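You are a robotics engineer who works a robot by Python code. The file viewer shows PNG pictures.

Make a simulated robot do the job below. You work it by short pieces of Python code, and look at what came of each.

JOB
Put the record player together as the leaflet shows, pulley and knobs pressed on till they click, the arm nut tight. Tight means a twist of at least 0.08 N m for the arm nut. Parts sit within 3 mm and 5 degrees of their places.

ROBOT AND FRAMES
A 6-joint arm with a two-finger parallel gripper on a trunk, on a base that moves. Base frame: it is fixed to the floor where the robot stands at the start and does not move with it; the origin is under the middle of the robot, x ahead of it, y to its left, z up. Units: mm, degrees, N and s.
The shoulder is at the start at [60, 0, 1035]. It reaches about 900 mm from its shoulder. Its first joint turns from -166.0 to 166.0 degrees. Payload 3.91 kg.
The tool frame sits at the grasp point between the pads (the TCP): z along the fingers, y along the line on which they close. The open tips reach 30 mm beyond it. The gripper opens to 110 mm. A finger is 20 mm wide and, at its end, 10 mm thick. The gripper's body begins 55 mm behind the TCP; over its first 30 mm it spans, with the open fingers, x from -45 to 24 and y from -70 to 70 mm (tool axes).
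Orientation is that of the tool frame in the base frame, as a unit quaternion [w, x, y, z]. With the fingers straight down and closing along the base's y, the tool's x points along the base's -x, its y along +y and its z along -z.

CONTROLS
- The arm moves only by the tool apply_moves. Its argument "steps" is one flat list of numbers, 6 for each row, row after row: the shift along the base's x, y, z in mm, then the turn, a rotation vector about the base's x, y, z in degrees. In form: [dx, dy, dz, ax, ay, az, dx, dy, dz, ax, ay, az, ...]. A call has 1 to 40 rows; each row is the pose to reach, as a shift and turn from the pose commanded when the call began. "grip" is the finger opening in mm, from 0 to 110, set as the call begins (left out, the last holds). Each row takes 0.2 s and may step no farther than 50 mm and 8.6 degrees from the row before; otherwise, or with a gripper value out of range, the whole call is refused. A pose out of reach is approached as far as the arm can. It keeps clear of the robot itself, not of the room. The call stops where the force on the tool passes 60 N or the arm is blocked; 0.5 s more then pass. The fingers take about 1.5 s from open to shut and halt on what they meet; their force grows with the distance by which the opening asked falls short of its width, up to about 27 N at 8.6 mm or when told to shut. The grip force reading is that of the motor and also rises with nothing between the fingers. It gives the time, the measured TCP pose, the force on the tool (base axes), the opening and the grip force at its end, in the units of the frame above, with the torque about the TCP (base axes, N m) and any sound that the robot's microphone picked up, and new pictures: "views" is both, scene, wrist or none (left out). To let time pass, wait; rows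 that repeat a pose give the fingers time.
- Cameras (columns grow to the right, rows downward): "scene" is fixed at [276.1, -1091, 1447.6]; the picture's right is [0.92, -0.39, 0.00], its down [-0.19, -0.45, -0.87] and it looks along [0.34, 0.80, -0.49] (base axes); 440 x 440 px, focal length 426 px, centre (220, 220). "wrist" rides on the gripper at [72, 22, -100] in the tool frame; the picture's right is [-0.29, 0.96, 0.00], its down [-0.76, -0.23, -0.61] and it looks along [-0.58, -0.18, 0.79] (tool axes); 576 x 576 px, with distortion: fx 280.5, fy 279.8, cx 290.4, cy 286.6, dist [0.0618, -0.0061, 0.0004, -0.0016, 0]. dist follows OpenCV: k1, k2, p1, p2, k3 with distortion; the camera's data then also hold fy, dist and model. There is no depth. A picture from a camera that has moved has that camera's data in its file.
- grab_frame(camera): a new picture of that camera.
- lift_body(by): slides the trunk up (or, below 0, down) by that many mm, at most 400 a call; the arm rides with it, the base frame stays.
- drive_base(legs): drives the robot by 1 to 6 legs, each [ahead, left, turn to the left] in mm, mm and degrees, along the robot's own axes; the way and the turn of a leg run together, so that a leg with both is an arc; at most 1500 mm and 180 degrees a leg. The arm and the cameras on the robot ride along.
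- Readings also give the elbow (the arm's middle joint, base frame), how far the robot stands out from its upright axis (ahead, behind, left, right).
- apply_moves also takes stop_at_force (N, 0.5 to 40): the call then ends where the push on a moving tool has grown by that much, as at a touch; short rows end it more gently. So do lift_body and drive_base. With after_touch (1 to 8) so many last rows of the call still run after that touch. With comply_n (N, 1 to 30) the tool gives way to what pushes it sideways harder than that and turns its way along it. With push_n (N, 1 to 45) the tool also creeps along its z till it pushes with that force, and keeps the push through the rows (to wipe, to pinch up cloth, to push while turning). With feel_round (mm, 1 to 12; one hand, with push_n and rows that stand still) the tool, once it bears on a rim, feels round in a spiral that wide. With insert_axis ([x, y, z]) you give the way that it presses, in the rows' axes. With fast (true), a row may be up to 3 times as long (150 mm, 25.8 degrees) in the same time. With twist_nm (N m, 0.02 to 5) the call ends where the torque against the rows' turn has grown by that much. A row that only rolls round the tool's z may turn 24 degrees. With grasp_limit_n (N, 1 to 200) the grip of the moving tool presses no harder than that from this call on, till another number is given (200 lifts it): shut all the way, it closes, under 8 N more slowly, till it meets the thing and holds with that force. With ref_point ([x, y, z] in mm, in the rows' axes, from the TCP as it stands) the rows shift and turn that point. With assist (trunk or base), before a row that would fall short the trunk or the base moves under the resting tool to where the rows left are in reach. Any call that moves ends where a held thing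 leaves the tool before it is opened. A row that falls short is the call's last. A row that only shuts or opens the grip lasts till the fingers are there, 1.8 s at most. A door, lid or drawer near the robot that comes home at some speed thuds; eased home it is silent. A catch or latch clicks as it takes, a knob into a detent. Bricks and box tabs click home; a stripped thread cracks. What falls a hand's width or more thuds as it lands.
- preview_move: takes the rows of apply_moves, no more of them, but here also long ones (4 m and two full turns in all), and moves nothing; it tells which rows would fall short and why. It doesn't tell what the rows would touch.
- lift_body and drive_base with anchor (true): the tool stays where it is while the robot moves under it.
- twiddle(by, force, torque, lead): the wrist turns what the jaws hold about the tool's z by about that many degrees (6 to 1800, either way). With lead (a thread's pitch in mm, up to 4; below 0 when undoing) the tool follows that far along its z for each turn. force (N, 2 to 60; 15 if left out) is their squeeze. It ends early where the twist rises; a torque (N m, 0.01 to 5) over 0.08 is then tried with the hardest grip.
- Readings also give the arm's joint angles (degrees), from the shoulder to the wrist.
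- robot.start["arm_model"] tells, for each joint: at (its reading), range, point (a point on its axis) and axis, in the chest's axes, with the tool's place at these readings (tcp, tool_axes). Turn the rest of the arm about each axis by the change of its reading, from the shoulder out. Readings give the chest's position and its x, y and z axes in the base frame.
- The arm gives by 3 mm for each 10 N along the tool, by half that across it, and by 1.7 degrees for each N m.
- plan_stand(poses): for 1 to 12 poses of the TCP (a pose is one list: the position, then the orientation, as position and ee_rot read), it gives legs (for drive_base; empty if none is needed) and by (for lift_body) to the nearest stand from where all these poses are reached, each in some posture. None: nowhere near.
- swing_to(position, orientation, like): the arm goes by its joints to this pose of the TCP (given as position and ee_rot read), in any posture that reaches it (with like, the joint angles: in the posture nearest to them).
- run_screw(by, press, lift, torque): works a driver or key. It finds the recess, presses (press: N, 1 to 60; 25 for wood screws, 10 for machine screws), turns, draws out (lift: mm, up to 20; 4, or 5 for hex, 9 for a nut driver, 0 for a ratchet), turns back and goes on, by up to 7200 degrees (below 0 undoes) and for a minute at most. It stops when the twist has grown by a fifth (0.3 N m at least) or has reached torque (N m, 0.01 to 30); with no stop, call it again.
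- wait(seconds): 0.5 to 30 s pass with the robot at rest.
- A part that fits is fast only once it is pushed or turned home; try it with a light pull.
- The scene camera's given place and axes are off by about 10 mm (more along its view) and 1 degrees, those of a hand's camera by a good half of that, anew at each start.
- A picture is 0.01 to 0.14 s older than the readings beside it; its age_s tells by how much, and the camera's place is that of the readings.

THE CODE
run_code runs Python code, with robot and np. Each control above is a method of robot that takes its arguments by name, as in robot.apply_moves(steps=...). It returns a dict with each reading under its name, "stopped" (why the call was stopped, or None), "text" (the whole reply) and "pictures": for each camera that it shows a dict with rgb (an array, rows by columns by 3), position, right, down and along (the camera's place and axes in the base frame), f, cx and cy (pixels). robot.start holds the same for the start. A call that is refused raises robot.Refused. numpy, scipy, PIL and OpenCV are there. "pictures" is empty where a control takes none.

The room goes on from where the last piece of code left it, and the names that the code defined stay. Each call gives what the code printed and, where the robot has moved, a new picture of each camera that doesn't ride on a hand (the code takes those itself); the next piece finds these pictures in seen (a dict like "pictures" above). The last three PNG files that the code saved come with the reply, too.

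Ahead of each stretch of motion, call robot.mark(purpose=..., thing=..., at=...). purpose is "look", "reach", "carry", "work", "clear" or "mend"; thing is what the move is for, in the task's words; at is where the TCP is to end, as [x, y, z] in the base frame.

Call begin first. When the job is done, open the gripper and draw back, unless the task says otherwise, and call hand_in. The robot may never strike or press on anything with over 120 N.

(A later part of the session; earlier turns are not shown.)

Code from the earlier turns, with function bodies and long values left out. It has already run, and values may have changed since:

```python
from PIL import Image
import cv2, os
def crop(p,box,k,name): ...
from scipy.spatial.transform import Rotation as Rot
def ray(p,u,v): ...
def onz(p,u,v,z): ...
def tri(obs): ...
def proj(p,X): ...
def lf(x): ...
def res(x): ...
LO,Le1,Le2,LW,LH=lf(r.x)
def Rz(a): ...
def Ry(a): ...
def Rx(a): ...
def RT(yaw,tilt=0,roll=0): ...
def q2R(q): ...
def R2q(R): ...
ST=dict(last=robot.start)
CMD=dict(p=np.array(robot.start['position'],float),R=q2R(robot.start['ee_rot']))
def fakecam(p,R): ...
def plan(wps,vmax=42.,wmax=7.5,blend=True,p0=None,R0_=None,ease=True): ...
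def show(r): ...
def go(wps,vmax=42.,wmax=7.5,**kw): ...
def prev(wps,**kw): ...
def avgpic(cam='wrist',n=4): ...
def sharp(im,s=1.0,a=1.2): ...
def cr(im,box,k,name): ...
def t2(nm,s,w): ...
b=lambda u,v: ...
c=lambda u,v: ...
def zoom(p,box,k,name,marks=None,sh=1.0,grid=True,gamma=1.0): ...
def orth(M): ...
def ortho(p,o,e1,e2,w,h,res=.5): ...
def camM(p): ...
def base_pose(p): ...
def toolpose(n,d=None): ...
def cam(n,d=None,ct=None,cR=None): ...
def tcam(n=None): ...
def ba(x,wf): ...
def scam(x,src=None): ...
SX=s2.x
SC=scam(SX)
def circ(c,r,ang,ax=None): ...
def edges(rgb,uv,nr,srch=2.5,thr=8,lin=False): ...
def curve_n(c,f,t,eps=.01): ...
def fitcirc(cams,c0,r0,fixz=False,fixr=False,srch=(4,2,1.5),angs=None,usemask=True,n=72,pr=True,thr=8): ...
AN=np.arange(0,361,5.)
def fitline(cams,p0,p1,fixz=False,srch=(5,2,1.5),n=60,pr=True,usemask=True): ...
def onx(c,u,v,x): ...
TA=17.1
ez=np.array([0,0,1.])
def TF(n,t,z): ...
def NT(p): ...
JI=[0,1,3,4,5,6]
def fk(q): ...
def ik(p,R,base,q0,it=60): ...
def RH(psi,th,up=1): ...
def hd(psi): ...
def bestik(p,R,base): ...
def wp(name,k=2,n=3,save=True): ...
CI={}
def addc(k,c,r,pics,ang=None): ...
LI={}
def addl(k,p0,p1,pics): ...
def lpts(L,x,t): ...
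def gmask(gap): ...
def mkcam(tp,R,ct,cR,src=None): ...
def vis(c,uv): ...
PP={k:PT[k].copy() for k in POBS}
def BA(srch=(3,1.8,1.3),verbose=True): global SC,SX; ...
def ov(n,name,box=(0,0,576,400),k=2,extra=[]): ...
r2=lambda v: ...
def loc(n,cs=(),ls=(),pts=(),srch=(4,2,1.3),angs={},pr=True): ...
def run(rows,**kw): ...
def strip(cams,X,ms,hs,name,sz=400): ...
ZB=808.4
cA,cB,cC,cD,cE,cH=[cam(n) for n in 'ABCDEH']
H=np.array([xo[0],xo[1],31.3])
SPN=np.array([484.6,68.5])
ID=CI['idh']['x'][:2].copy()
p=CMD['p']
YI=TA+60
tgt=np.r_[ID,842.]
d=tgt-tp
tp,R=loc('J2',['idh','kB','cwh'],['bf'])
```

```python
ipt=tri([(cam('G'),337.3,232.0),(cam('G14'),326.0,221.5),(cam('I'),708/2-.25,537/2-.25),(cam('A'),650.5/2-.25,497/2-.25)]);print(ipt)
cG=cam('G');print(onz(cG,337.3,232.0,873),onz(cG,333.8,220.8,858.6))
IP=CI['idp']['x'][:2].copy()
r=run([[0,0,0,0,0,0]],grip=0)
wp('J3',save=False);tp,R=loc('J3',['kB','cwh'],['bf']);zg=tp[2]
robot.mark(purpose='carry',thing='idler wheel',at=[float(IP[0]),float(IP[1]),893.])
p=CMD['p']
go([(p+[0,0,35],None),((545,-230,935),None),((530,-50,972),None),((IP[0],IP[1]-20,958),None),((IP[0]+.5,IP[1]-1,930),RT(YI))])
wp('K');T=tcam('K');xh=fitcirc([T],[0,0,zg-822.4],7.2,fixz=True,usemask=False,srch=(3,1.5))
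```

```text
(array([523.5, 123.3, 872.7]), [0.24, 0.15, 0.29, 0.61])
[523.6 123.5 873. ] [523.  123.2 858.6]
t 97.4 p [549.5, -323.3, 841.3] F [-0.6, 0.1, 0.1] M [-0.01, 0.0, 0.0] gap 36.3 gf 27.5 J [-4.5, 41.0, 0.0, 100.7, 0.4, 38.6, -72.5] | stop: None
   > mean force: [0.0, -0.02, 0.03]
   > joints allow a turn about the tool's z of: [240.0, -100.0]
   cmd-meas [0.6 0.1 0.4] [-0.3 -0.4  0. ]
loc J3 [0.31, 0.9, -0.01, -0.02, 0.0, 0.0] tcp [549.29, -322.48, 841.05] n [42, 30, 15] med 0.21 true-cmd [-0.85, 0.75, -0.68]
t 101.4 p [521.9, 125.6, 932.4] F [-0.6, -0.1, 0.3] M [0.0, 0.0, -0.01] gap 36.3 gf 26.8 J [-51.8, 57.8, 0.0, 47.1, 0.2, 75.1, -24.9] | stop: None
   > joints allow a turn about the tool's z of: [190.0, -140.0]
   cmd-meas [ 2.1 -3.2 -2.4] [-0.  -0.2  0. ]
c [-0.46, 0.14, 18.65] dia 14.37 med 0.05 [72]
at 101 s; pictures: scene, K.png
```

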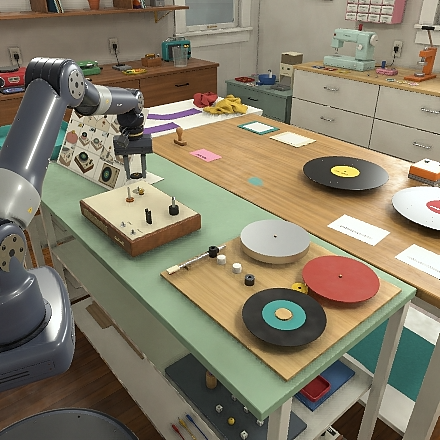

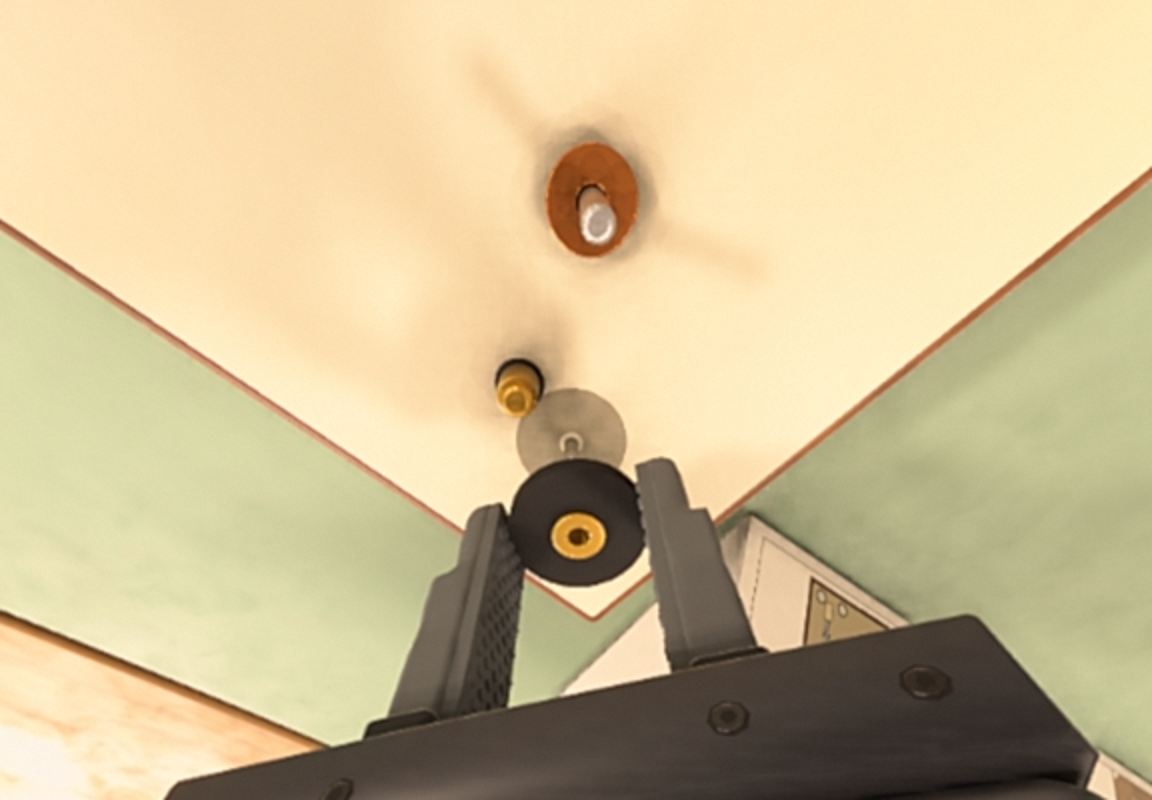

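```python
tp,R=loc('K',['idp','mot'],['pb'],angs={'idp':(YI+85,YI+275),'mot':(YI+110,YI+250)});cK=cam('K')
sp=fitcirc([cK],PP['spt']-[0,0,1.5],3.5,fixz=True,angs=[(YI-80,YI+80)],srch=(2,1.3))
ws=fitcirc([cK],[484,68,862.5],11.8,fixz=True,srch=(3,1.3));addc('ws2',ws[:3],ws[3],[])
q=fitline([cK],TF(480,18.5,857.5),TF(585,18.5,857.5),fixz=True,srch=(6,2,1.3));addl('pl',q[0],q[1],[]);print([NT(x) for x in q])
H=np.array([xh[0],xh[1],zg-ZB]);IP=np.array([523.45,123.4])
d=np.r_[IP,876]-(tp+R@H);print(r2(d))
d[:2]*=.6
run([np.r_[d*[1,1,.45],0,0,0],np.r_[d*[1,1,.85],0,0,0],np.r_[d,0,0,0],np.r_[d,0,0,0]])
wp('K2',save=False);tp,R=loc('K2',['ws2','mot'],['pb','pl'],angs={'mot':(YI+110,YI+250)});print(r2(tp+R@H),IP)
zoom(cam('K2'),(220,180,360,310),7,'a.png',[proj(cam('K2'),circ(CI['idp']['x'][:3],CI['idp']['x'][3],AN))])
```

```text
loc K [0.35, 1.02, 0.2, 0.03, 0.01, -0.03] tcp [522.58, 124.99, 932.15] n [65, 31, 22] med 0.19 true-cmd [-1.41, 2.54, 2.15]
c [484.41, 68.26, 899.31] dia 7.43 med 0.15 [72]
c [484.27, 68.15, 862.5] dia 23.49 med 0.15 [71]
[447.9 176.5 857.5] [555.7 183.2 857.5] ang 3.56 med 0.48 [19]
[array([480. ,  37. , 857.5]), array([585. ,  11.8, 857.5])]
[1.04, -2.11, -23.5]
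t 102.5 p [521.7, 122.6, 908.2] F [1.1, -0.4, -0.5] M [0.0, 0.0, -0.03] gap 36.3 gf 27.4 J [-51.7, 59.2, 0.0, 49.0, 0.2, 71.8, -25.0] | stop: None
   > joints allow a turn about the tool's z of: [190.0, -140.0]
   cmd-meas [ 2.9 -1.4 -1.7] [-0.  -0.2  0. ]
loc K2 [0.32, 0.1, -0.52, 0.01, -0.0, -0.02] tcp [522.44, 122.58, 907.07] n [41, 31, 20, 3] med 0.14 true-cmd [-2.17, 1.4, 0.57]
[522.27, 123.13, 874.42] [523.5 123.4]
at 103 s; pictures: scene, a.png
```

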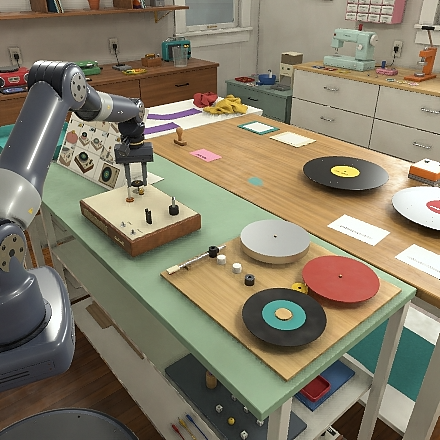

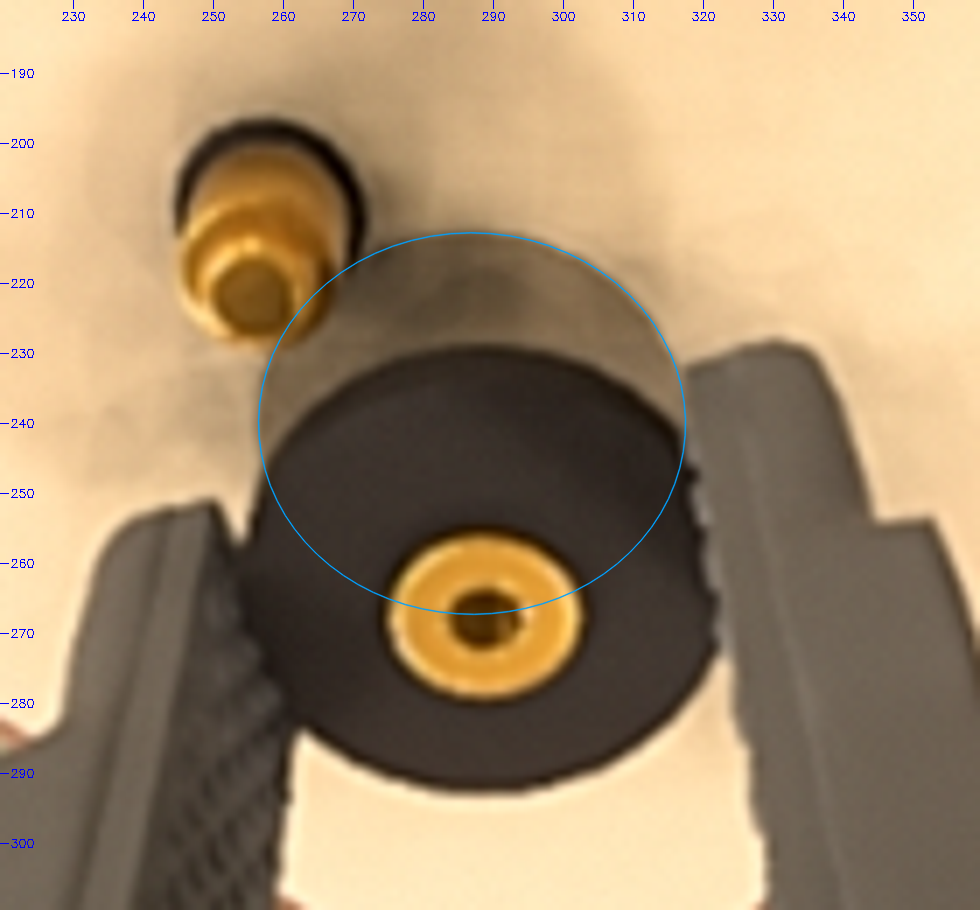

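```python
LI.pop('pl')
run([[.9,.4,0,0,0,0]]*2)
K_=dict(cs=['ws2','mot'],ls=['pb'],angs={'mot':(YI+110,YI+250)})
wp('K2',save=False);tp,R=loc('K2',**K_);print(r2(tp+R@H),IP)
d=IP-(tp+R@H)[:2]
if np.linalg.norm(d)<1:
    r=run([[d[0]*.5,d[1]*.5,-z,0,0,0] for z in (2,4,6,9,12,15,17,19)],stop_at_force=3.5)
    wp('K3',save=False);tp,R=loc('K3',**K_);print(r2(tp+R@H),IP)
    zoom(cam('K3'),(220,180,360,310),7,'a.png',[proj(cam('K3'),circ(CI['idp']['x'][:3],CI['idp']['x'][3],AN))])
```

```text
t 103.1 p [525.1, 122.7, 908.1] F [0.4, 0.4, -0.4] M [0.03, 0.02, -0.01] gap 36.3 gf 27.6 J [-51.5, 59.3, 0.0, 48.8, 0.2, 71.9, -25.2] | stop: None
   > joints allow a turn about the tool's z of: [190.0, -140.0]
   cmd-meas [ 0.4 -1.1 -1.6] [-0.  -0.2 -0.1]
loc K2 [-0.66, 0.17, -0.03, 0.02, 0.0, -0.05] tcp [524.13, 122.13, 907.06] n [41, 31, 21] med 0.14 true-cmd [-1.38, 0.55, 0.57]
[523.97, 122.69, 874.42] [523.5 123.4]
t 105.5 p [523.1, 122.0, 889.9] F [-0.3, -0.7, -0.3] M [-0.01, 0.03, -0.01] gap 36.3 gf 26.7 J [-51.6, 60.6, 0.0, 49.4, 0.3, 70.0, -25.1] | stop: stopped in row 8: the force on the tool changed by as much as was asked; the commanded pose now lies on the row's line, as far along as the tool got
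   > joints allow a turn about the tool's z of: [190.0, -140.0]
   > stopped in row 8: the force on the tool changed by as much as was asked; the commanded pose now lies on the row's line, as far along as the tool got
   cmd-meas [ 2.2 -0.1  0. ] [-0.  -0.2  0. ]
loc K3 [0.53, -0.08, 0.46, 0.01, -0.02, -0.02] tcp [523.56, 122.49, 890.24] n [40, 31, 18] med 0.18 true-cmd [-1.7, 0.55, 0.34]
[523.42, 123.03, 857.6] [523.5 123.4]
at 105 s; pictures: scene, a.png
```

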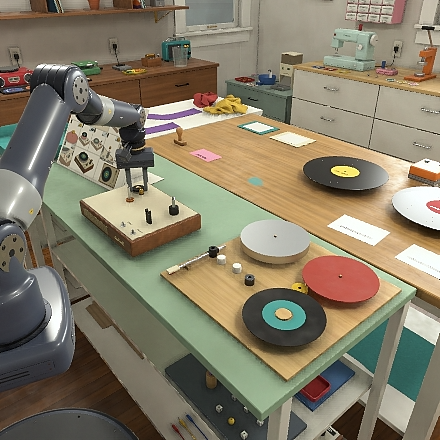

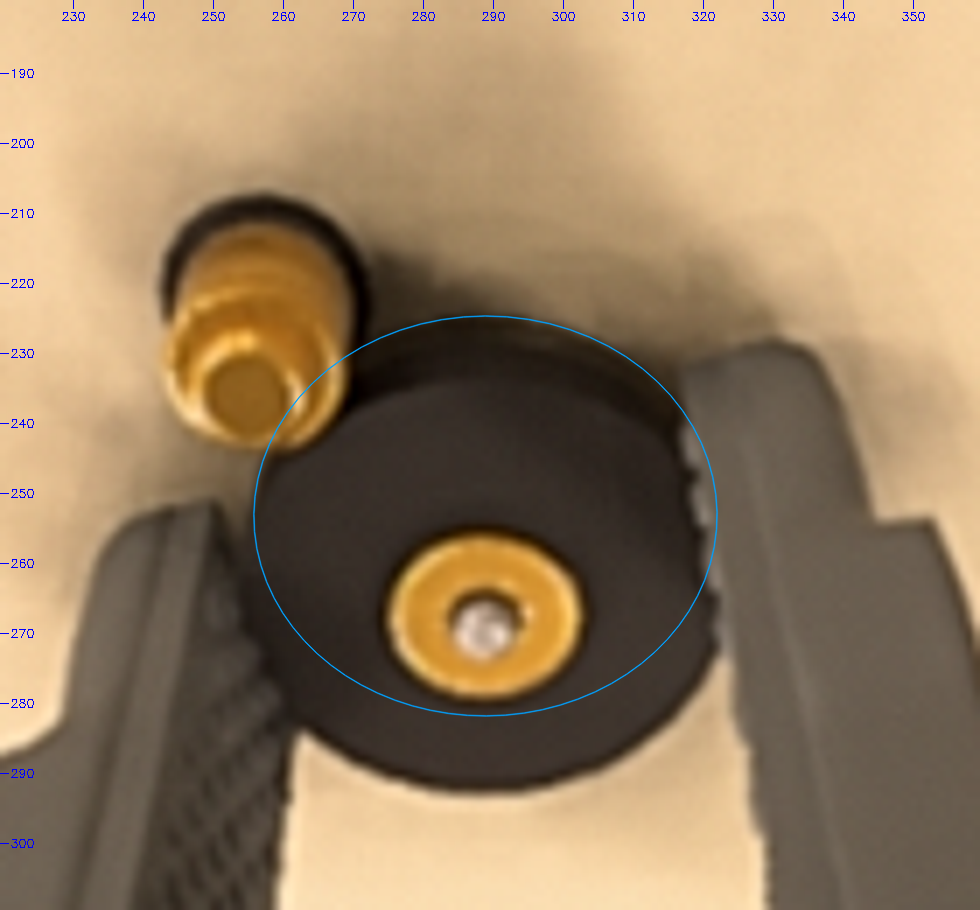

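```python
cP=cam('p1');cG=cam('G');cI=cam('I');cK=cam('K');cJ=cam('J')
h=lambda u,v:(u/2-.25,v/2-.25)
print(tri([(cP,*h(1060,252)),(cA,*h(833,305)),(cG,*h(947,255)),(cI,*h(918,362))]))
print(tri([(cP,*h(1103,462)),(SC,*b(848,77))]))
ims=[]
for c_,X in((cB,TF(430,-381,805)),(cP,TF(430,-381,805)),(cH,TF(390,-560,805)),(cC,TF(575,-277,800))):
    uv=proj(c_,X)[0].astype(int);n_,t_,_=NT(X)
    ms=[proj(c_,np.linspace(TF(400,-381,z),TF(600,-380,z),30)) for z in(808,800)]+[proj(c_,np.linspace(TF(388.7,-400,z),TF(390.2,-700,z),30)) for z in(808,800)]+[proj(c_,np.linspace(TF(500,-277.5,z),TF(595,-276.5,z),30)) for z in(800,)]
    ims.append(np.vstack([zoom(c_,(uv[0]-20,uv[1]-20,uv[0]+20,uv[1]+20),10,None,m,grid=False,sh=.8) for m in(None,ms)]))
Image.fromarray(np.hstack(ims)).save('a.png')
ft=fitline([cH,cJ,cB,cC,cP,cA],TF(313,-100,798),TF(313,-700,798),srch=(3,2,1.3));print([NT(q) for q in ft])
print('platter bottom');pb=fitcirc([cC,cE,cJ,SC],CI['pla']['x'][:3]-[0,0,22],CI['pla']['x'][3],fixr=True,angs=[(140,220),(150,220),(190,240),(200,280)],srch=(2,1.5))
def armpts(r):
    q=np.array(r['joint angles'])[JI];cp=np.array(r['chest position']);Rc=np.array(r['chest axes']).T
    p,R,pts,axs=fk(q);return cp+pts@Rc.T,axs@Rc.T,cp+Rc@p,Rc@R
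pts,axs,p_,R_=armpts(ST['last']);print(pts,p_)
sc=scam(SX,avgpic('scene'))
zoom(sc,(0,40,180,220),7,'b.png',[proj(sc,pts[[1,2,4]]),proj(sc,np.array([pts[4],p_]))]+[proj(sc,circ(pts[i],45,AN,sc['along'])) for i in(2,4)],sh=0)
```

```text
(array([482.2, 222.2, 800.1]), [0.67, 0.12, 0.37, 1.02])
(array([655.2, 301.9, 801.4]), [0.38, 0.38])
[328.8  -3.5 801.7] [ 500.2 -578.5  801.7] ang -73.41 med 0.41 [1, 0, 0, 0, 34, 8]
[array([ 313.3, -100. ,  801.7]), array([ 307.9, -700. ,  801.7])]
platter bottom
c [798.73, -261.48, 821.32] dia 183.93 med 0.13 [70, 69, 72, 69]
[[ 149.7 -358.7  869.9]
 [ 149.8 -358.3 1035.6]
 [ 335.6 -119.3 1239.8]
 [ 391.3  -47.8 1174.7]
 [ 523.1  121.6 1096.1]
 [ 522.8  121.7 1026.1]] [522.1 121.9 891.1]
at 105 s; pictures: a.png, b.png
```

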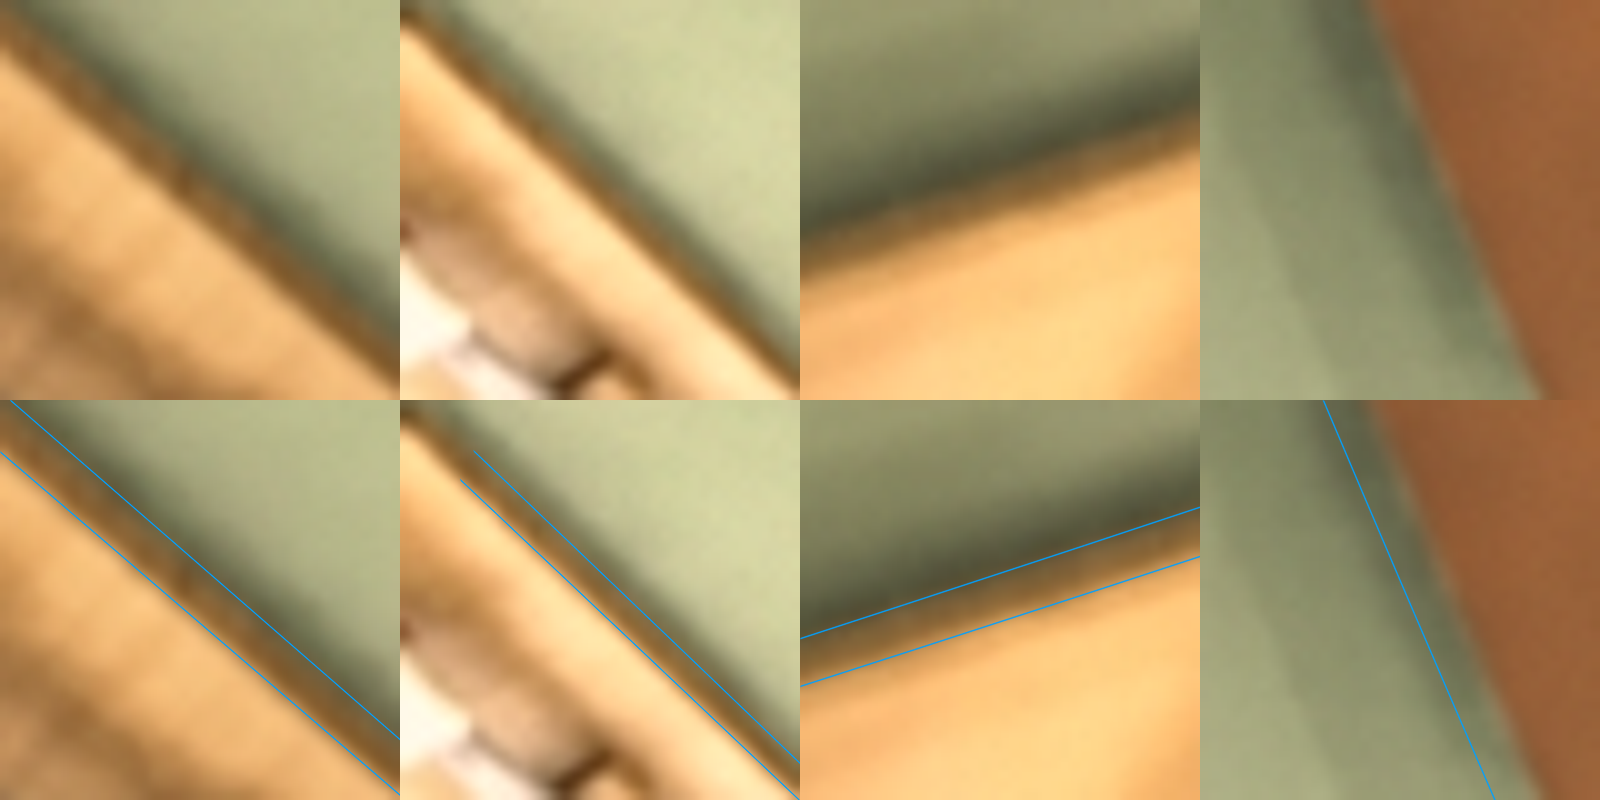

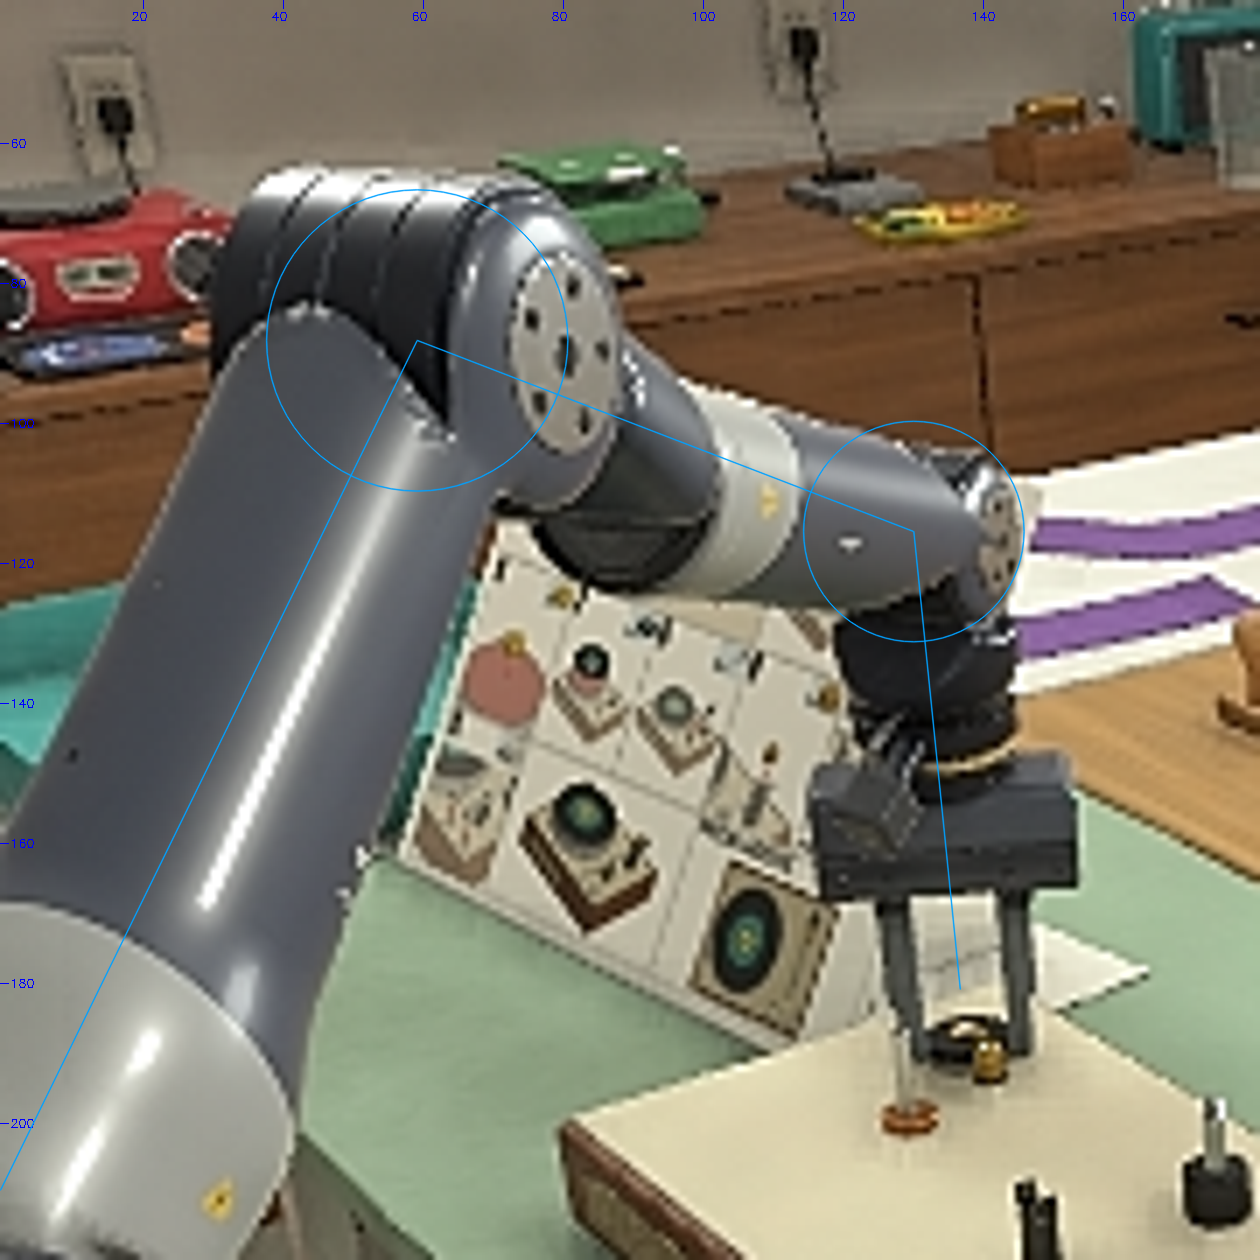

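```python
ZT=800.3;PL=CI['pla']['x'].copy();PLB=821.3;PLT=843.4;PLR=91.8
def segd(P,a,b_):
    d=b_-a;t=np.clip((P-a)@d/(d@d),0,1);return np.linalg.norm(P-a-t[:,None]*d,axis=1)
def boxpts(n0,n1,t0,t1,z,st=8): return np.array([TF(n,t,z) for n in np.linspace(n0,n1,int((n1-n0)/st)+2) for t in np.linspace(t0,t1,int((t1-t0)/st)+2)])
def cylpts(c,r,z0,z1,full=True):
    o=[circ([c[0],c[1],z],r,np.arange(0,360,max(4,min(45,300/r)))) for z in np.linspace(z0,z1,int((z1-z0)/6)+2)]
    o+=[circ([c[0],c[1],z1],rr,np.arange(0,360,10)) for rr in np.arange(0,r,8)]
    return np.vstack(o)
OB={'plinth':np.vstack([boxpts(370,597,-279,25,857.5)]+[boxpts(370,370.1,-279,25,z) for z in(810,825,840,850)]+[boxpts(597,597.1,-279,25,z) for z in(810,825,840,850)]),
'pivot':np.vstack([cylpts(PP['pvt'],4,857,909),cylpts(PP['pvt'],14,857,880)]),'rest':np.vstack([cylpts(TF(455,-229,0),12,857,905)]),'spindle':cylpts(PP['spt'],4,857,901),
'shafts':np.vstack([cylpts(PP['k1'],4,857,875),cylpts(PP['k2'],4,857,875)]),'table':boxpts(315,815,-815,300,ZT,12),'board':boxpts(390,790,-798,-380,ZB,8),
'leaflet':np.array([np.array([482,222,800.])-Le1*a+Le2*b_ for a in np.arange(0,430,12) for b_ in np.arange(0,310,12)]+[np.array([482,222,800.])+np.array([173,80,0])*a+ez*b_*(1-a)*250 for a in np.arange(0,1,.08) for b_ in np.arange(0,1,.08)])}
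def boxd(Q,lo,hi):
    d=np.maximum(np.array(lo)-Q,Q-np.array(hi));return np.linalg.norm(np.maximum(d,0),axis=1)+np.minimum(d.max(1),0)
def clear(q,base,gap=30,obs=None,fing=False):
    p,R,pts,axs=fk(q);Rb=Rz(base[2]);o=np.array([base[0],base[1],base[3]]);pts=pts@Rb.T+o;p=Rb@p+o;R=Rb@R;out={}
    for k,P in OB.items():
        if obs and k not in obs: continue
        Q=(P-p)@R
        D={'fore':segd(P,pts[3],pts[4]).min()-43,'elbow':segd(P,pts[2],pts[3]).min()-58,'upper':segd(P,pts[1],pts[2]).min()-60,'wrist':segd(P,pts[4],p-R[:,2]*140).min()-43,
           'body':min(boxd(Q,(-25,-54,-112),(25,54,-55)).min(),boxd(Q,(-45,-30,-112),(0,30,-72)).min()),'cam':np.linalg.norm(Q-[88,28,-118],axis=1).min()-27}
        if fing: D['fing']=min(boxd(Q,(-10,-gap/2-10,0),(10,gap/2+10,30)).min(),boxd(Q,(-12,-gap/2-15,-55),(12,gap/2+15,0)).min())
        m=min(D,key=D.get);out[k]=(round(float(D[m]),1),m)
    return out
def basenow():
    r=ST['last'];return np.array([r['chest position'][0],r['chest position'][1],r['robot x, y, heading'][2],r['chest position'][2]])
def pickpose(psi,th,a,g):
    R=RH(psi,th);e=np.r_[PL[:2],PLB]-hd(psi)*PLR
    return e+R[:,2]*(a-30)+R[:,1]*g/2,R
B0=basenow();print(B0)
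for dz in(0,60,110):
  for psi in(-85,-92,-100):
    p,R=pickpose(psi,17,8,25);q,e=ik(p,R,B0+[0,0,0,dz],[-33,87,30,-67,90,-151]);print(dz,psi,q,round(e,1),{k:v for k,v in clear(q,B0+[0,0,0,dz]).items() if v[0]<45})
for dz in(0,60,110):
  for psi in(0,10,20,30):
    p=np.r_[SPN,880]-hd(psi)*(PLR+22);q,e=ik(p,RH(psi,0),B0+[0,0,0,dz],[-70,60,120,-140,90,-90]);print(dz,psi,q,round(e,1),{k:v for k,v in clear(q,B0+[0,0,0,dz]).items() if v[0]<45})
```

```text
[  89.8 -359.2    0.6 1035.4]
0 -85 [ -34.8   89.4   25.7  -68.9   94.3 -152.1] 0.0 {'plinth': (22.6, 'fore'), 'pivot': (2.3, 'fore'), 'rest': (33.9, 'elbow'), 'table': (4.2, 'body')}
0 -92 [ -33.9  103.4    2.   -69.6  105.7 -165.7] 43.4 {'plinth': (-14.8, 'fore'), 'pivot': (-41.8, 'fore'), 'rest': (-34.3, 'elbow'), 'shafts': (22.7, 'elbow'), 'table': (-22.1, 'body')}
0 -100 [ -32.8  116.4    2.   -75.8  115.  -172. ] 200.6 {'plinth': (-55.8, 'elbow'), 'pivot': (31.5, 'fore'), 'rest': (-13.6, 'elbow'), 'shafts': (-30.5, 'elbow'), 'table': (-37.8, 'fore'), 'board': (40.2, 'body')}
60 -85 [ -34.8   98.6   16.8  -68.9   94.2 -151.8] 0.0 {'plinth': (22.7, 'fore'), 'pivot': (2.8, 'fore'), 'rest': (34.8, 'elbow'), 'table': (4.2, 'body')}
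60 -92 [ -33.9  113.7    2.   -70.2  106.5 -168.2] 130.2 {'plinth': (-41.0, 'fore'), 'pivot': (-42.7, 'fore'), 'rest': (-39.8, 'elbow'), 'shafts': (-3.5, 'elbow'), 'table': (-38.7, 'wrist'), 'board': (26.9, 'body')}
60 -100 [ -33.5  118.     2.   -85.   114.4 -172. ] 169.2 {'plinth': (-43.9, 'elbow'), 'pivot': (-6.1, 'fore'), 'rest': (-27.2, 'elbow'), 'shafts': (-27.7, 'elbow'), 'table': (-41.0, 'fore'), 'board': (24.2, 'body')}
110 -85 [ -34.8  110.3    2.   -69.3   95.8 -156. ] 9.2 {'plinth': (12.6, 'fore'), 'pivot': (-11.3, 'fore'), 'rest': (16.5, 'elbow'), 'table': (-0.4, 'body')}
110 -92 [ -34.1  118.     2.   -75.2  109.5 -172. ] 145.6 {'plinth': (-39.9, 'fore'), 'pivot': (-41.4, 'fore'), 'rest': (-31.0, 'fore'), 'shafts': (0.2, 'elbow'), 'table': (-38.6, 'wrist'), 'board': (25.6, 'body')}
110 -100 [ -33.9  118.     2.   -89.3  111.3 -172. ] 154.1 {'plinth': (-40.4, 'fore'), 'pivot': (-41.3, 'fore'), 'rest': (-29.6, 'fore'), 'shafts': (0.6, 'elbow'), 'table': (-35.4, 'fore'), 'board': (23.8, 'body')}
0 0 [ -84.2   64.9  107.  -112.1   87.   -97.5] 0.0 {'table': (25.7, 'body')}
0 10 [ -79.1   65.1  115.1 -127.4   90.2  -89.8] 0.0 {'table': (25.7, 'body')}
0 20 [ -70.4   66.3  121.1 -145.8   96.2  -85.8] 0.0 {'plinth': (37.0, 'body'), 'table': (25.7, 'body')}
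0 30 [ -58.1   67.5  124.5 -164.   101.7  -87.6] 20.7 {'plinth': (17.0, 'body'), 'shafts': (37.5, 'body'), 'table': (26.0, 'body')}
60 0 [ -84.2   75.3  101.3 -112.2   88.7  -93.1] 0.0 {'table': (25.7, 'body')}
60 10 [ -79.1   76.1  109.  -127.3   93.1  -85.9] 0.0 {'table': (25.7, 'body')}
60 20 [ -70.4   77.8  114.6 -145.4  100.3  -83. ] 0.0 {'plinth': (37.0, 'body'), 'table': (25.7, 'body')}
60 30 [ -58.1   79.2  117.6 -164.   106.5  -86.5] 19.2 {'plinth': (17.1, 'body'), 'shafts': (37.6, 'body'), 'table': (26.0, 'body')}
110 0 [ -84.2   83.5   95.4 -112.3   89.6  -91. ] 0.0 {'table': (25.7, 'body')}
110 10 [ -79.1   84.7  102.8 -127.1   94.5  -84. ] 0.0 {'table': (25.7, 'body')}
110 20 [ -70.4   86.5  108.1 -145.2  102.1  -81.7] 0.0 {'plinth': (36.9, 'body'), 'table': (25.7, 'body')}
110 30 [ -58.1   88.   110.9 -164.   108.4  -86.1] 18.5 {'plinth': (17.1, 'body'), 'shafts': (37.7, 'body'), 'table': (26.0, 'body')}
at 105 s; pictures: none, as the robot has not moved
```

```python
ims=[zoom(cB,(230,115,290,180),8,None),zoom(cI,(15,220,100,285),6,None),zoom(cA,(60,250,125,305),8,None)]
Image.fromarray(np.hstack([cv2.resize(i,(int(i.shape[1]*520/i.shape[0]),520)) for i in ims])).save('a.png')
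zoom(cD,(140,0,360,220),5,'b.png')
print('stub',[NT(x) if i==0 else x for i,x in enumerate(tri([(cC,348.5,196),(cD,336.5,203.5),(cE,559,183),(cB,222.3,311),(cA,103.5,360.5)]))])
print('headend',[NT(x) if i==0 else x for i,x in enumerate(tri([(cC,213.5,33),(cD,200,46),(cB,111,226)]))])
print('rest',NT(onz(cB,269,135,857.5)),NT(onz(cI,84,235,857.5)),NT(onz(cA,110,262,857.5)))
```

```text
stub [array([ 578.1, -407.2,  821.1]), [0.9, 0.3, 0.69, 1.31, 0.32]]
headend [array([ 427.1, -407.6,  823.6]), [0.12, 0.55, 0.6]]
rest [ 456.5 -224.2  857.5] [ 457.6 -225.7  857.5] [ 457.6 -225.   857.5]
at 105 s; pictures: a.png, b.png
```

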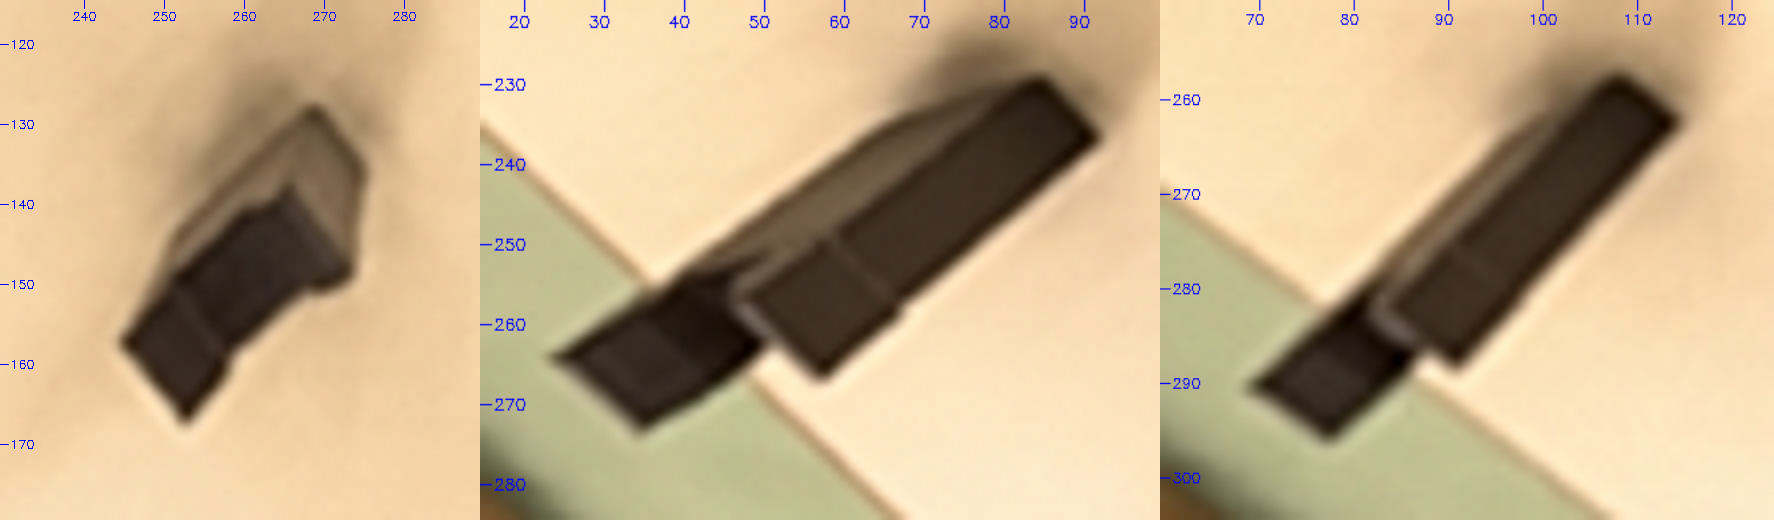

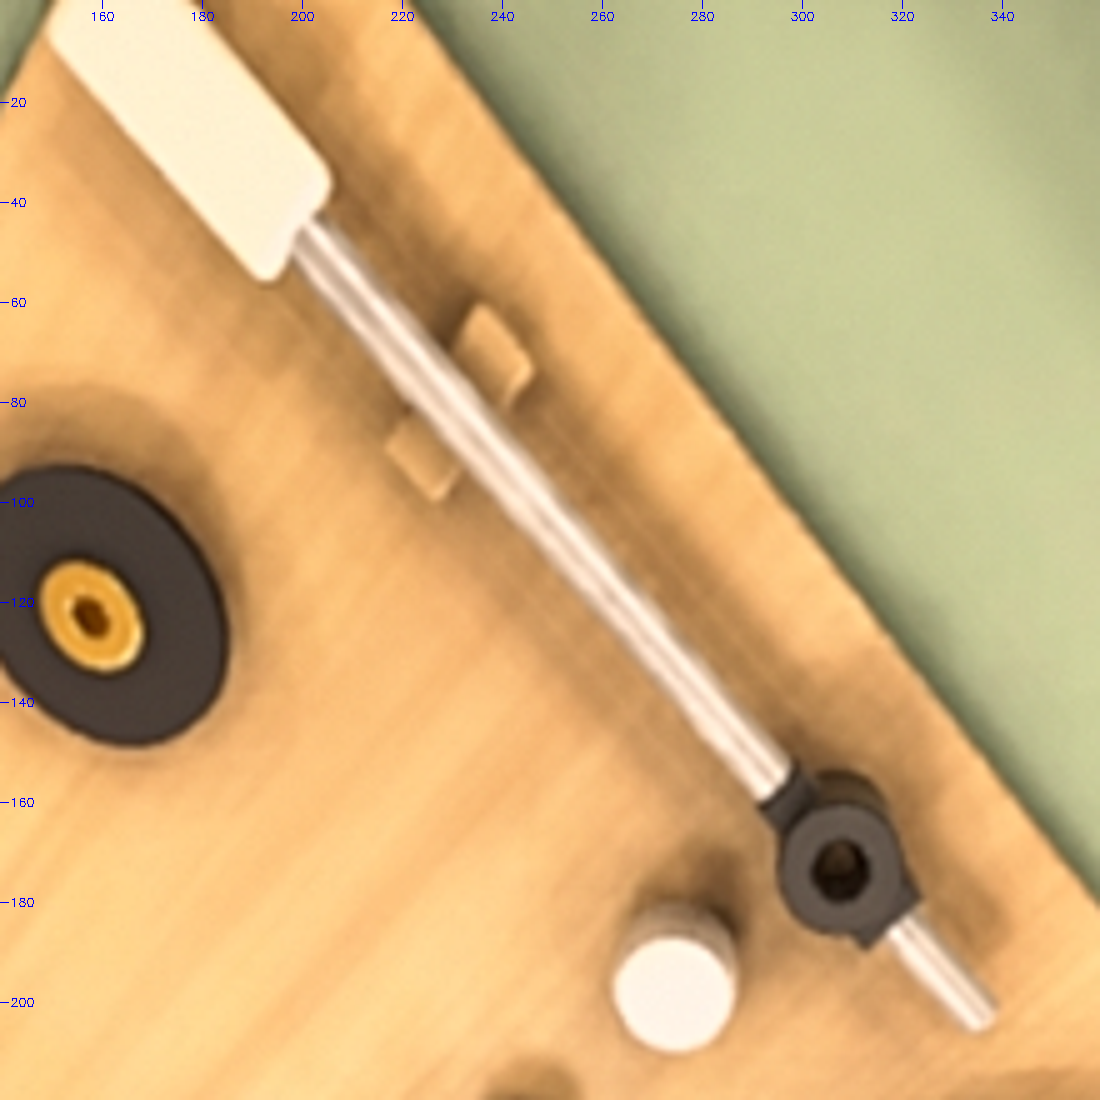

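```python
for nm,o in dict(LA=[(cB,265.7,137.5),(cI,46.5,256.7),(cA,82,283)],LB=[(cB,273.5,148.5),(cI,57,267),(cA,91,288.5)],RA=[(cB,244.7,157),(cI,24,264.3),(cA,69,290)],RB=[(cB,252.7,167),(cI,34.5,273.5),(cA,77.5,295.5)]).items():
    x,e=tri(o);print(nm,NT(x),e)
OB['rest']=np.vstack([boxpts(454,463,-240,-219,z,4) for z in np.arange(858,903,6)]+[boxpts(454,463,-240,-219,901,4)])
OB['tonearm']=np.vstack([cylpts(PP['hub'],11,808,830),boxpts(425,579,-411,-404,826,4),boxpts(395,427,-416,-399,828,4)])
OB['knobs']=np.vstack([cylpts(CI[k]['x'],11,808,826) for k in('kA','kB')]);OB['cw']=cylpts(CI['cwh']['x'],12,808,827);OB['ada']=cylpts(CI['ada']['x'],19,808,820)
OB['rec']=cylpts(CI['rec']['x'],88,830,833);OB['mat']=cylpts(CI['mat']['x'],88,830,834)
res_=[]
for bt in(-372,-200,-100,0):
  B_=np.r_[TF(-15,bt,0)[:2],0,1035] if bt!=-372 else B0
  for psi in list(range(-95,-75,4))+list(range(-52,-30,3))+list(range(-15,20,5)):
    for th in(17,20,23,26):
      p,R=pickpose(psi,th,7,25);q,e=ik(p,R,B_,[-20,80,50,-67,70,-151])
      if e>.5: continue
      cl=clear(q,B_,gap=30,fing=False);tb=cl.pop('table')[0];bo=cl.pop('board')[0];m=min(cl,key=lambda k:cl[k][0])
      if cl[m][0]>4 and min(tb,bo)>2: print(bt,psi,th,q.round(),'tab',tb,bo,m,cl[m]);break
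```

```text
LA [ 452.6 -220.4  899.4] [0.02, 0.41, 0.4]
LB [ 460.2 -220.5  898.9] [0.23, 0.43, 0.2]
RA [ 453.1 -238.1  898.1] [0.19, 0.56, 0.4]
RB [ 460.5 -238.1  897.8] [0.21, 0.68, 0.52]
-372 -91 23 [ -33.   95.   10.  -63.  100. -159.] tab 14.2 70.8 pivot (7.9, 'fore')
-372 -87 20 [ -34.   90.   22.  -66.   95. -154.] tab 9.9 68.9 pivot (9.3, 'fore')
-372 -83 20 [ -35.   86.   32.  -67.   90. -150.] tab 9.1 66.2 pivot (12.3, 'fore')
-372 -79 26 [ -34.   79.   43.  -64.   82. -149.] tab 17.9 65.1 plinth (6.7, 'body')
-372 -49 26 [ -31.   63.   83.  -96.   54. -128.] tab 18.0 17.9 rest (8.5, 'fore')
-372 -46 26 [ -31.   62.   86. -101.   52. -125.] tab 18.0 12.8 rest (8.7, 'fore')
-372 -43 23 [ -30.   62.   89. -108.   54. -120.] tab 13.5 5.2 rest (4.5, 'fore')
-372 -40 26 [ -28.   60.   91. -112.   49. -119.] tab 18.1 9.8 tonearm (4.2, 'body')
-200 -95 17 [ -20.   94.   16.  -71.   92. -159.] tab 5.1 66.7 pivot (18.4, 'fore')
-200 -91 17 [ -21.   88.   28.  -73.   86. -153.] tab 5.8 69.0 pivot (27.9, 'fore')
-200 -87 17 [ -21.   84.   38.  -75.   82. -149.] tab 5.7 68.1 pivot (29.6, 'fore')
-200 -83 17 [ -21.   81.   45.  -78.   77. -146.] tab 4.6 65.3 plinth (17.6, 'body')
-200 -79 26 [ -19.   74.   54.  -74.   67. -147.] tab 17.9 65.1 plinth (6.7, 'body')
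-200 -49 26 [ -11.   62.   87. -118.   44. -121.] tab 18.0 17.9 rest (8.5, 'fore')
-200 -46 26 [ -10.   61.   89. -125.   43. -117.] tab 18.0 12.8 rest (8.7, 'fore')
-200 -43 23 [  -8.   62.   91. -134.   46. -111.] tab 13.5 5.2 rest (4.5, 'fore')
-200 -40 26 [  -6.   60.   93. -138.   41. -110.] tab 18.1 9.8 tonearm (4.2, 'body')
-100 -95 17 [ -12.   94.   14.  -74.   84. -162.] tab 5.1 66.7 pivot (33.2, 'fore')
-100 -91 17 [ -12.   89.   27.  -76.   79. -156.] tab 5.8 69.0 plinth (36.8, 'fore')
-100 -87 17 [ -12.   84.   37.  -79.   74. -151.] tab 5.7 68.1 plinth (31.5, 'fore')
-100 -83 17 [ -11.   81.   45.  -83.   70. -147.] tab 4.6 65.3 plinth (17.6, 'body')
-100 -79 26 [  -9.   75.   52.  -78.   60. -150.] tab 17.9 65.1 plinth (6.7, 'body')
-100 -49 26 [   1.   63.   82. -130.   37. -119.] tab 18.0 17.9 rest (8.5, 'fore')
-100 -46 26 [   3.   63.   84. -137.   36. -114.] tab 18.1 12.9 rest (8.7, 'fore')
-100 -43 23 [   4.   63.   86. -147.   39. -107.] tab 13.5 5.2 rest (4.5, 'fore')
-100 -40 26 [   6.   62.   87. -153.   34. -106.] tab 18.1 9.8 tonearm (4.2, 'body')
0 -91 17 [  -3.   93.   18.  -78.   72. -163.] tab 5.8 69.0 plinth (30.8, 'fore')
0 -87 17 [  -3.   88.   29.  -82.   67. -157.] tab 5.7 68.1 plinth (28.7, 'fore')
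0 -83 17 [  -2.   84.   38.  -86.   63. -152.] tab 4.6 65.3 plinth (17.5, 'body')
0 -79 26 [   0.   78.   45.  -80.   54. -157.] tab 17.9 65.1 plinth (6.6, 'body')
0 -49 26 [  12.   66.   73. -139.   28. -118.] tab 18.0 18.0 rest (8.4, 'fore')
0 -46 26 [  13.   66.   74. -148.   27. -112.] tab 18.0 12.8 rest (8.7, 'fore')
0 -43 23 [  15.   67.   76. -160.   31. -103.] tab 13.5 5.2 rest (4.5, 'fore')
at 105 s; pictures: none, as the robot has not moved
```

```python
def check(wps,base=None,gap=30,q0=None,p0=None,R0_=None,skip=(),fing=True,held=None,**kw):
    base=basenow() if base is None else base;rows=plan(wps,p0=p0,R0_=R0_,**kw)
    q=np.array(ST['last']['joint angles'])[JI] if q0 is None else np.array(q0,float)
    p0=CMD['p'] if p0 is None else np.array(p0,float);Rr=CMD['R'] if R0_ is None else R0_;worst={};emax=0;dq=0
    for i,r in enumerate(rows):
        p=p0+r[:3];R=Rot.from_rotvec(np.radians(r[3:])).as_matrix()@Rr
        qn,e=ik(p,R,base,q);dq=max(dq,abs(qn-q).max() if i or q0 is None else 0);q=qn;emax=max(emax,e)
        cl=clear(q,base,gap,[k for k in OB if k not in skip],fing)
        if held is not None:
            for k,P in OB.items():
                if k in skip: continue
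                Q=(P-p)@R-held[0];a=Q@held[1];rr=np.linalg.norm(Q-a[:,None]*held[1],axis=1)
                d=np.stack([rr-held[2],abs(a)-held[3]],1);d=(np.linalg.norm(np.maximum(d,0),axis=1)+np.minimum(d.max(1),0)).min()
                if d<cl[k][0]: cl[k]=(round(float(d),1),'held')
        for k,v in cl.items():
            if k not in worst or v[0]<worst[k][0]: worst[k]=v+(i,)
    print(len(rows),'rows, ik err %.1f, max dq %.0f'%(emax,dq),'end q',q.round(),{k:v for k,v in worst.items() if v[0]<40});return q
OB['pla']=cylpts(PL,PLR,PLB,PLT)
PSI=-88;TH=17
pP,RP=pickpose(PSI,TH,8,25)
pre=pP-hd(PSI)*35+ez*12
Rmid=Rot.from_rotvec(Rot.from_matrix(RP@RT(YI).T).as_rotvec()*.45).as_matrix()@RT(YI)
Rm2=Rot.from_rotvec(Rot.from_matrix(RP@RT(YI).T).as_rotvec()*.9).as_matrix()@RT(YI)
B1=np.r_[TF(-18,-200,0)[:2],0.6,1035]
pup=np.array([526,112,950.])
WP1=[(TF(620,-170,985),Rmid),(TF(675,-300,915),Rm2),(pre,RP)]
check(WP1,B1,36,q0=[-30,45,70,0,65,-45],p0=pup,R0_=RT(YI))
for bt in(-560,-600,-640):
    B_=np.r_[TF(-18,bt,0)[:2],0.6,1035];print(bt)
    for k,(p,R,q0) in {'mat':(np.r_[CI['mat']['x'][:2],832]-hd(66)*98,RH(66,0),[20,90,40,86,97,-33]),'rec':(np.r_[CI['rec']['x'][:2],831]-hd(66)*98,RH(66,0),[30,80,70,75,100,-60]),
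      'place':(np.r_[SPN,880]-hd(10)*112,RH(10,0),[-86,70,80,-110,75,-115]),'ada':(np.r_[SPN,925],RT(50),[-60,70,40,0,70,0])}.items():
        q,e=ik(p,R,B_,q0);print('  ',k,q.round(),round(e,1),{k:v for k,v in clear(q,B_).items() if v[0]<40})
```

```text
19 rows, ik err 9.7, max dq 9 end q [ -23.   84.   35.  -73.   86. -151.] {'plinth': (35.4, 'body', 18), 'spindle': (39.8, 'fing', 0), 'table': (15.9, 'fing', 18), 'board': (20.1, 'fing', 18), 'pla': (22.5, 'fing', 18)}
-560
   mat [ 20. 100.  14.  85. 102. -25.] 0.0 {'table': (9.0, 'body'), 'board': (25.9, 'body')}
   rec [ 34.  80.  66.  68. 104. -59.] 0.0 {'table': (10.9, 'body'), 'board': (27.7, 'body')}
   place [ -90.   70.   82. -114.   78. -116.] 0.0 {'table': (25.7, 'body')}
   ada [-65.  71.  22.  -0.  86.  15.] 0.0 {}
-600
   mat [ 18.  94.  28.  85.  98. -33.] 0.0 {'table': (9.0, 'body'), 'board': (25.9, 'body')}
   rec [ 31.  78.  73.  69. 101. -63.] 0.0 {'table': (10.9, 'body'), 'board': (27.7, 'body')}
   place [ -91.   72.   73. -111.   76. -122.] 0.0 {'table': (25.7, 'body')}
   ada [-67.  85.   2.  -0. 101.  18.] 58.9 {'spindle': (32.1, 'body')}
-640
   mat [ 14.  91.  37.  86.  95. -38.] 0.0 {'table': (9.0, 'body'), 'board': (25.9, 'body')}
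   rec [ 27.  76.  79.  72.  98. -67.] 0.0 {'table': (10.9, 'body'), 'board': (27.7, 'body')}
   place [ -92.   76.   64. -109.   75. -128.] 0.0 {'table': (25.7, 'body')}
   ada [-69.  96.   2.  -0. 115.  20.] 235.6 {'plinth': (-24.5, 'body'), 'rest': (14.8, 'body'), 'spindle': (12.3, 'wrist'), 'shafts': (11.5, 'body'), 'table': (5.3, 'body')}
at 105 s; pictures: none, as the robot has not moved
```

```python
robot.mark(purpose='clear',thing='idler wheel',at=[526.,112.,950.])
r=run([[0,0,0,0,0,0]],grip=47)
go([(CMD['p']+[0,0,30],None),(pup,None)],vmax=30)
wp('K4',save=False);zoom(cam('K4'),(220,70,360,300),5,'a.png')
robot.mark(purpose='reach',thing='platter',at=[float(x) for x in pP])
def drive(n,t,anchor=True,turn=0):
    r=ST['last'];x,y,hh=r['robot x, y, heading'];d=Rz(-hh)@(TF(n,t,0)-[x,y,0])
    r=robot.drive_base(legs=[[float(d[0]),float(d[1]),float(turn)]],anchor=anchor);ST['last']=r;show(r);print(r['robot x, y, heading'],NT(np.array(r['robot x, y, heading'])))
    CMD['p']=np.array(r['position']);CMD['R']=q2R(r['ee_rot']);return r
r=drive(-20,-200)
WP1=[(TF(590,-170,975),Rmid),(TF(665,-300,915),Rm2),(pre,RP)]
check(WP1,None,36);prev(WP1);
```

```text
t 106.0 p [522.5, 122.0, 890.6] F [0.4, -0.3, -0.1] M [0.0, 0.01, 0.03] gap 47.2 gf 0.1 J [-51.6, 60.6, 0.0, 49.4, 0.2, 70.1, -25.1] | stop: None
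   > mean force: [0.21, -0.25, 0.35]
   > joints allow a turn about the tool's z of: [190.0, -140.0]
   cmd-meas [ 2.8 -0.1 -0.7] [ 0.1 -0.3  0. ]
t 107.2 p [523.9, 113.9, 950.9] F [-0.6, -0.4, -0.5] M [-0.01, -0.01, -0.03] gap 47.2 gf 0.0 J [-51.1, 55.6, 0.0, 48.2, 0.2, 76.3, -25.6] | stop: None
   > joints allow a turn about the tool's z of: [190.0, -140.0]
   cmd-meas [ 2.1 -1.9 -0.9] [ 0.  -0.4 -0.1]
t 111.2 p [524.7, 112.1, 950.7] F [0.5, -0.4, 0.5] M [-0.02, 0.03, 0.0] gap 47.2 gf 0.1 J [-35.4, 43.4, 0.0, 70.5, 0.2, 66.2, -41.3] | stop: None
[43.0, -200.3, 0.7] [ -17.8 -204.1    0.7]
19 rows, ik err 0.0, max dq 8 end q [ -23.   84.   35.  -73.   86. -151.] {'plinth': (35.4, 'body', 18), 'spindle': (37.7, 'fing', 1), 'table': (15.9, 'fing', 18), 'board': (20.1, 'fing', 18), 'pla': (22.5, 'fing', 18)}
every row is in reach
at 111 s; pictures: scene, a.png
```

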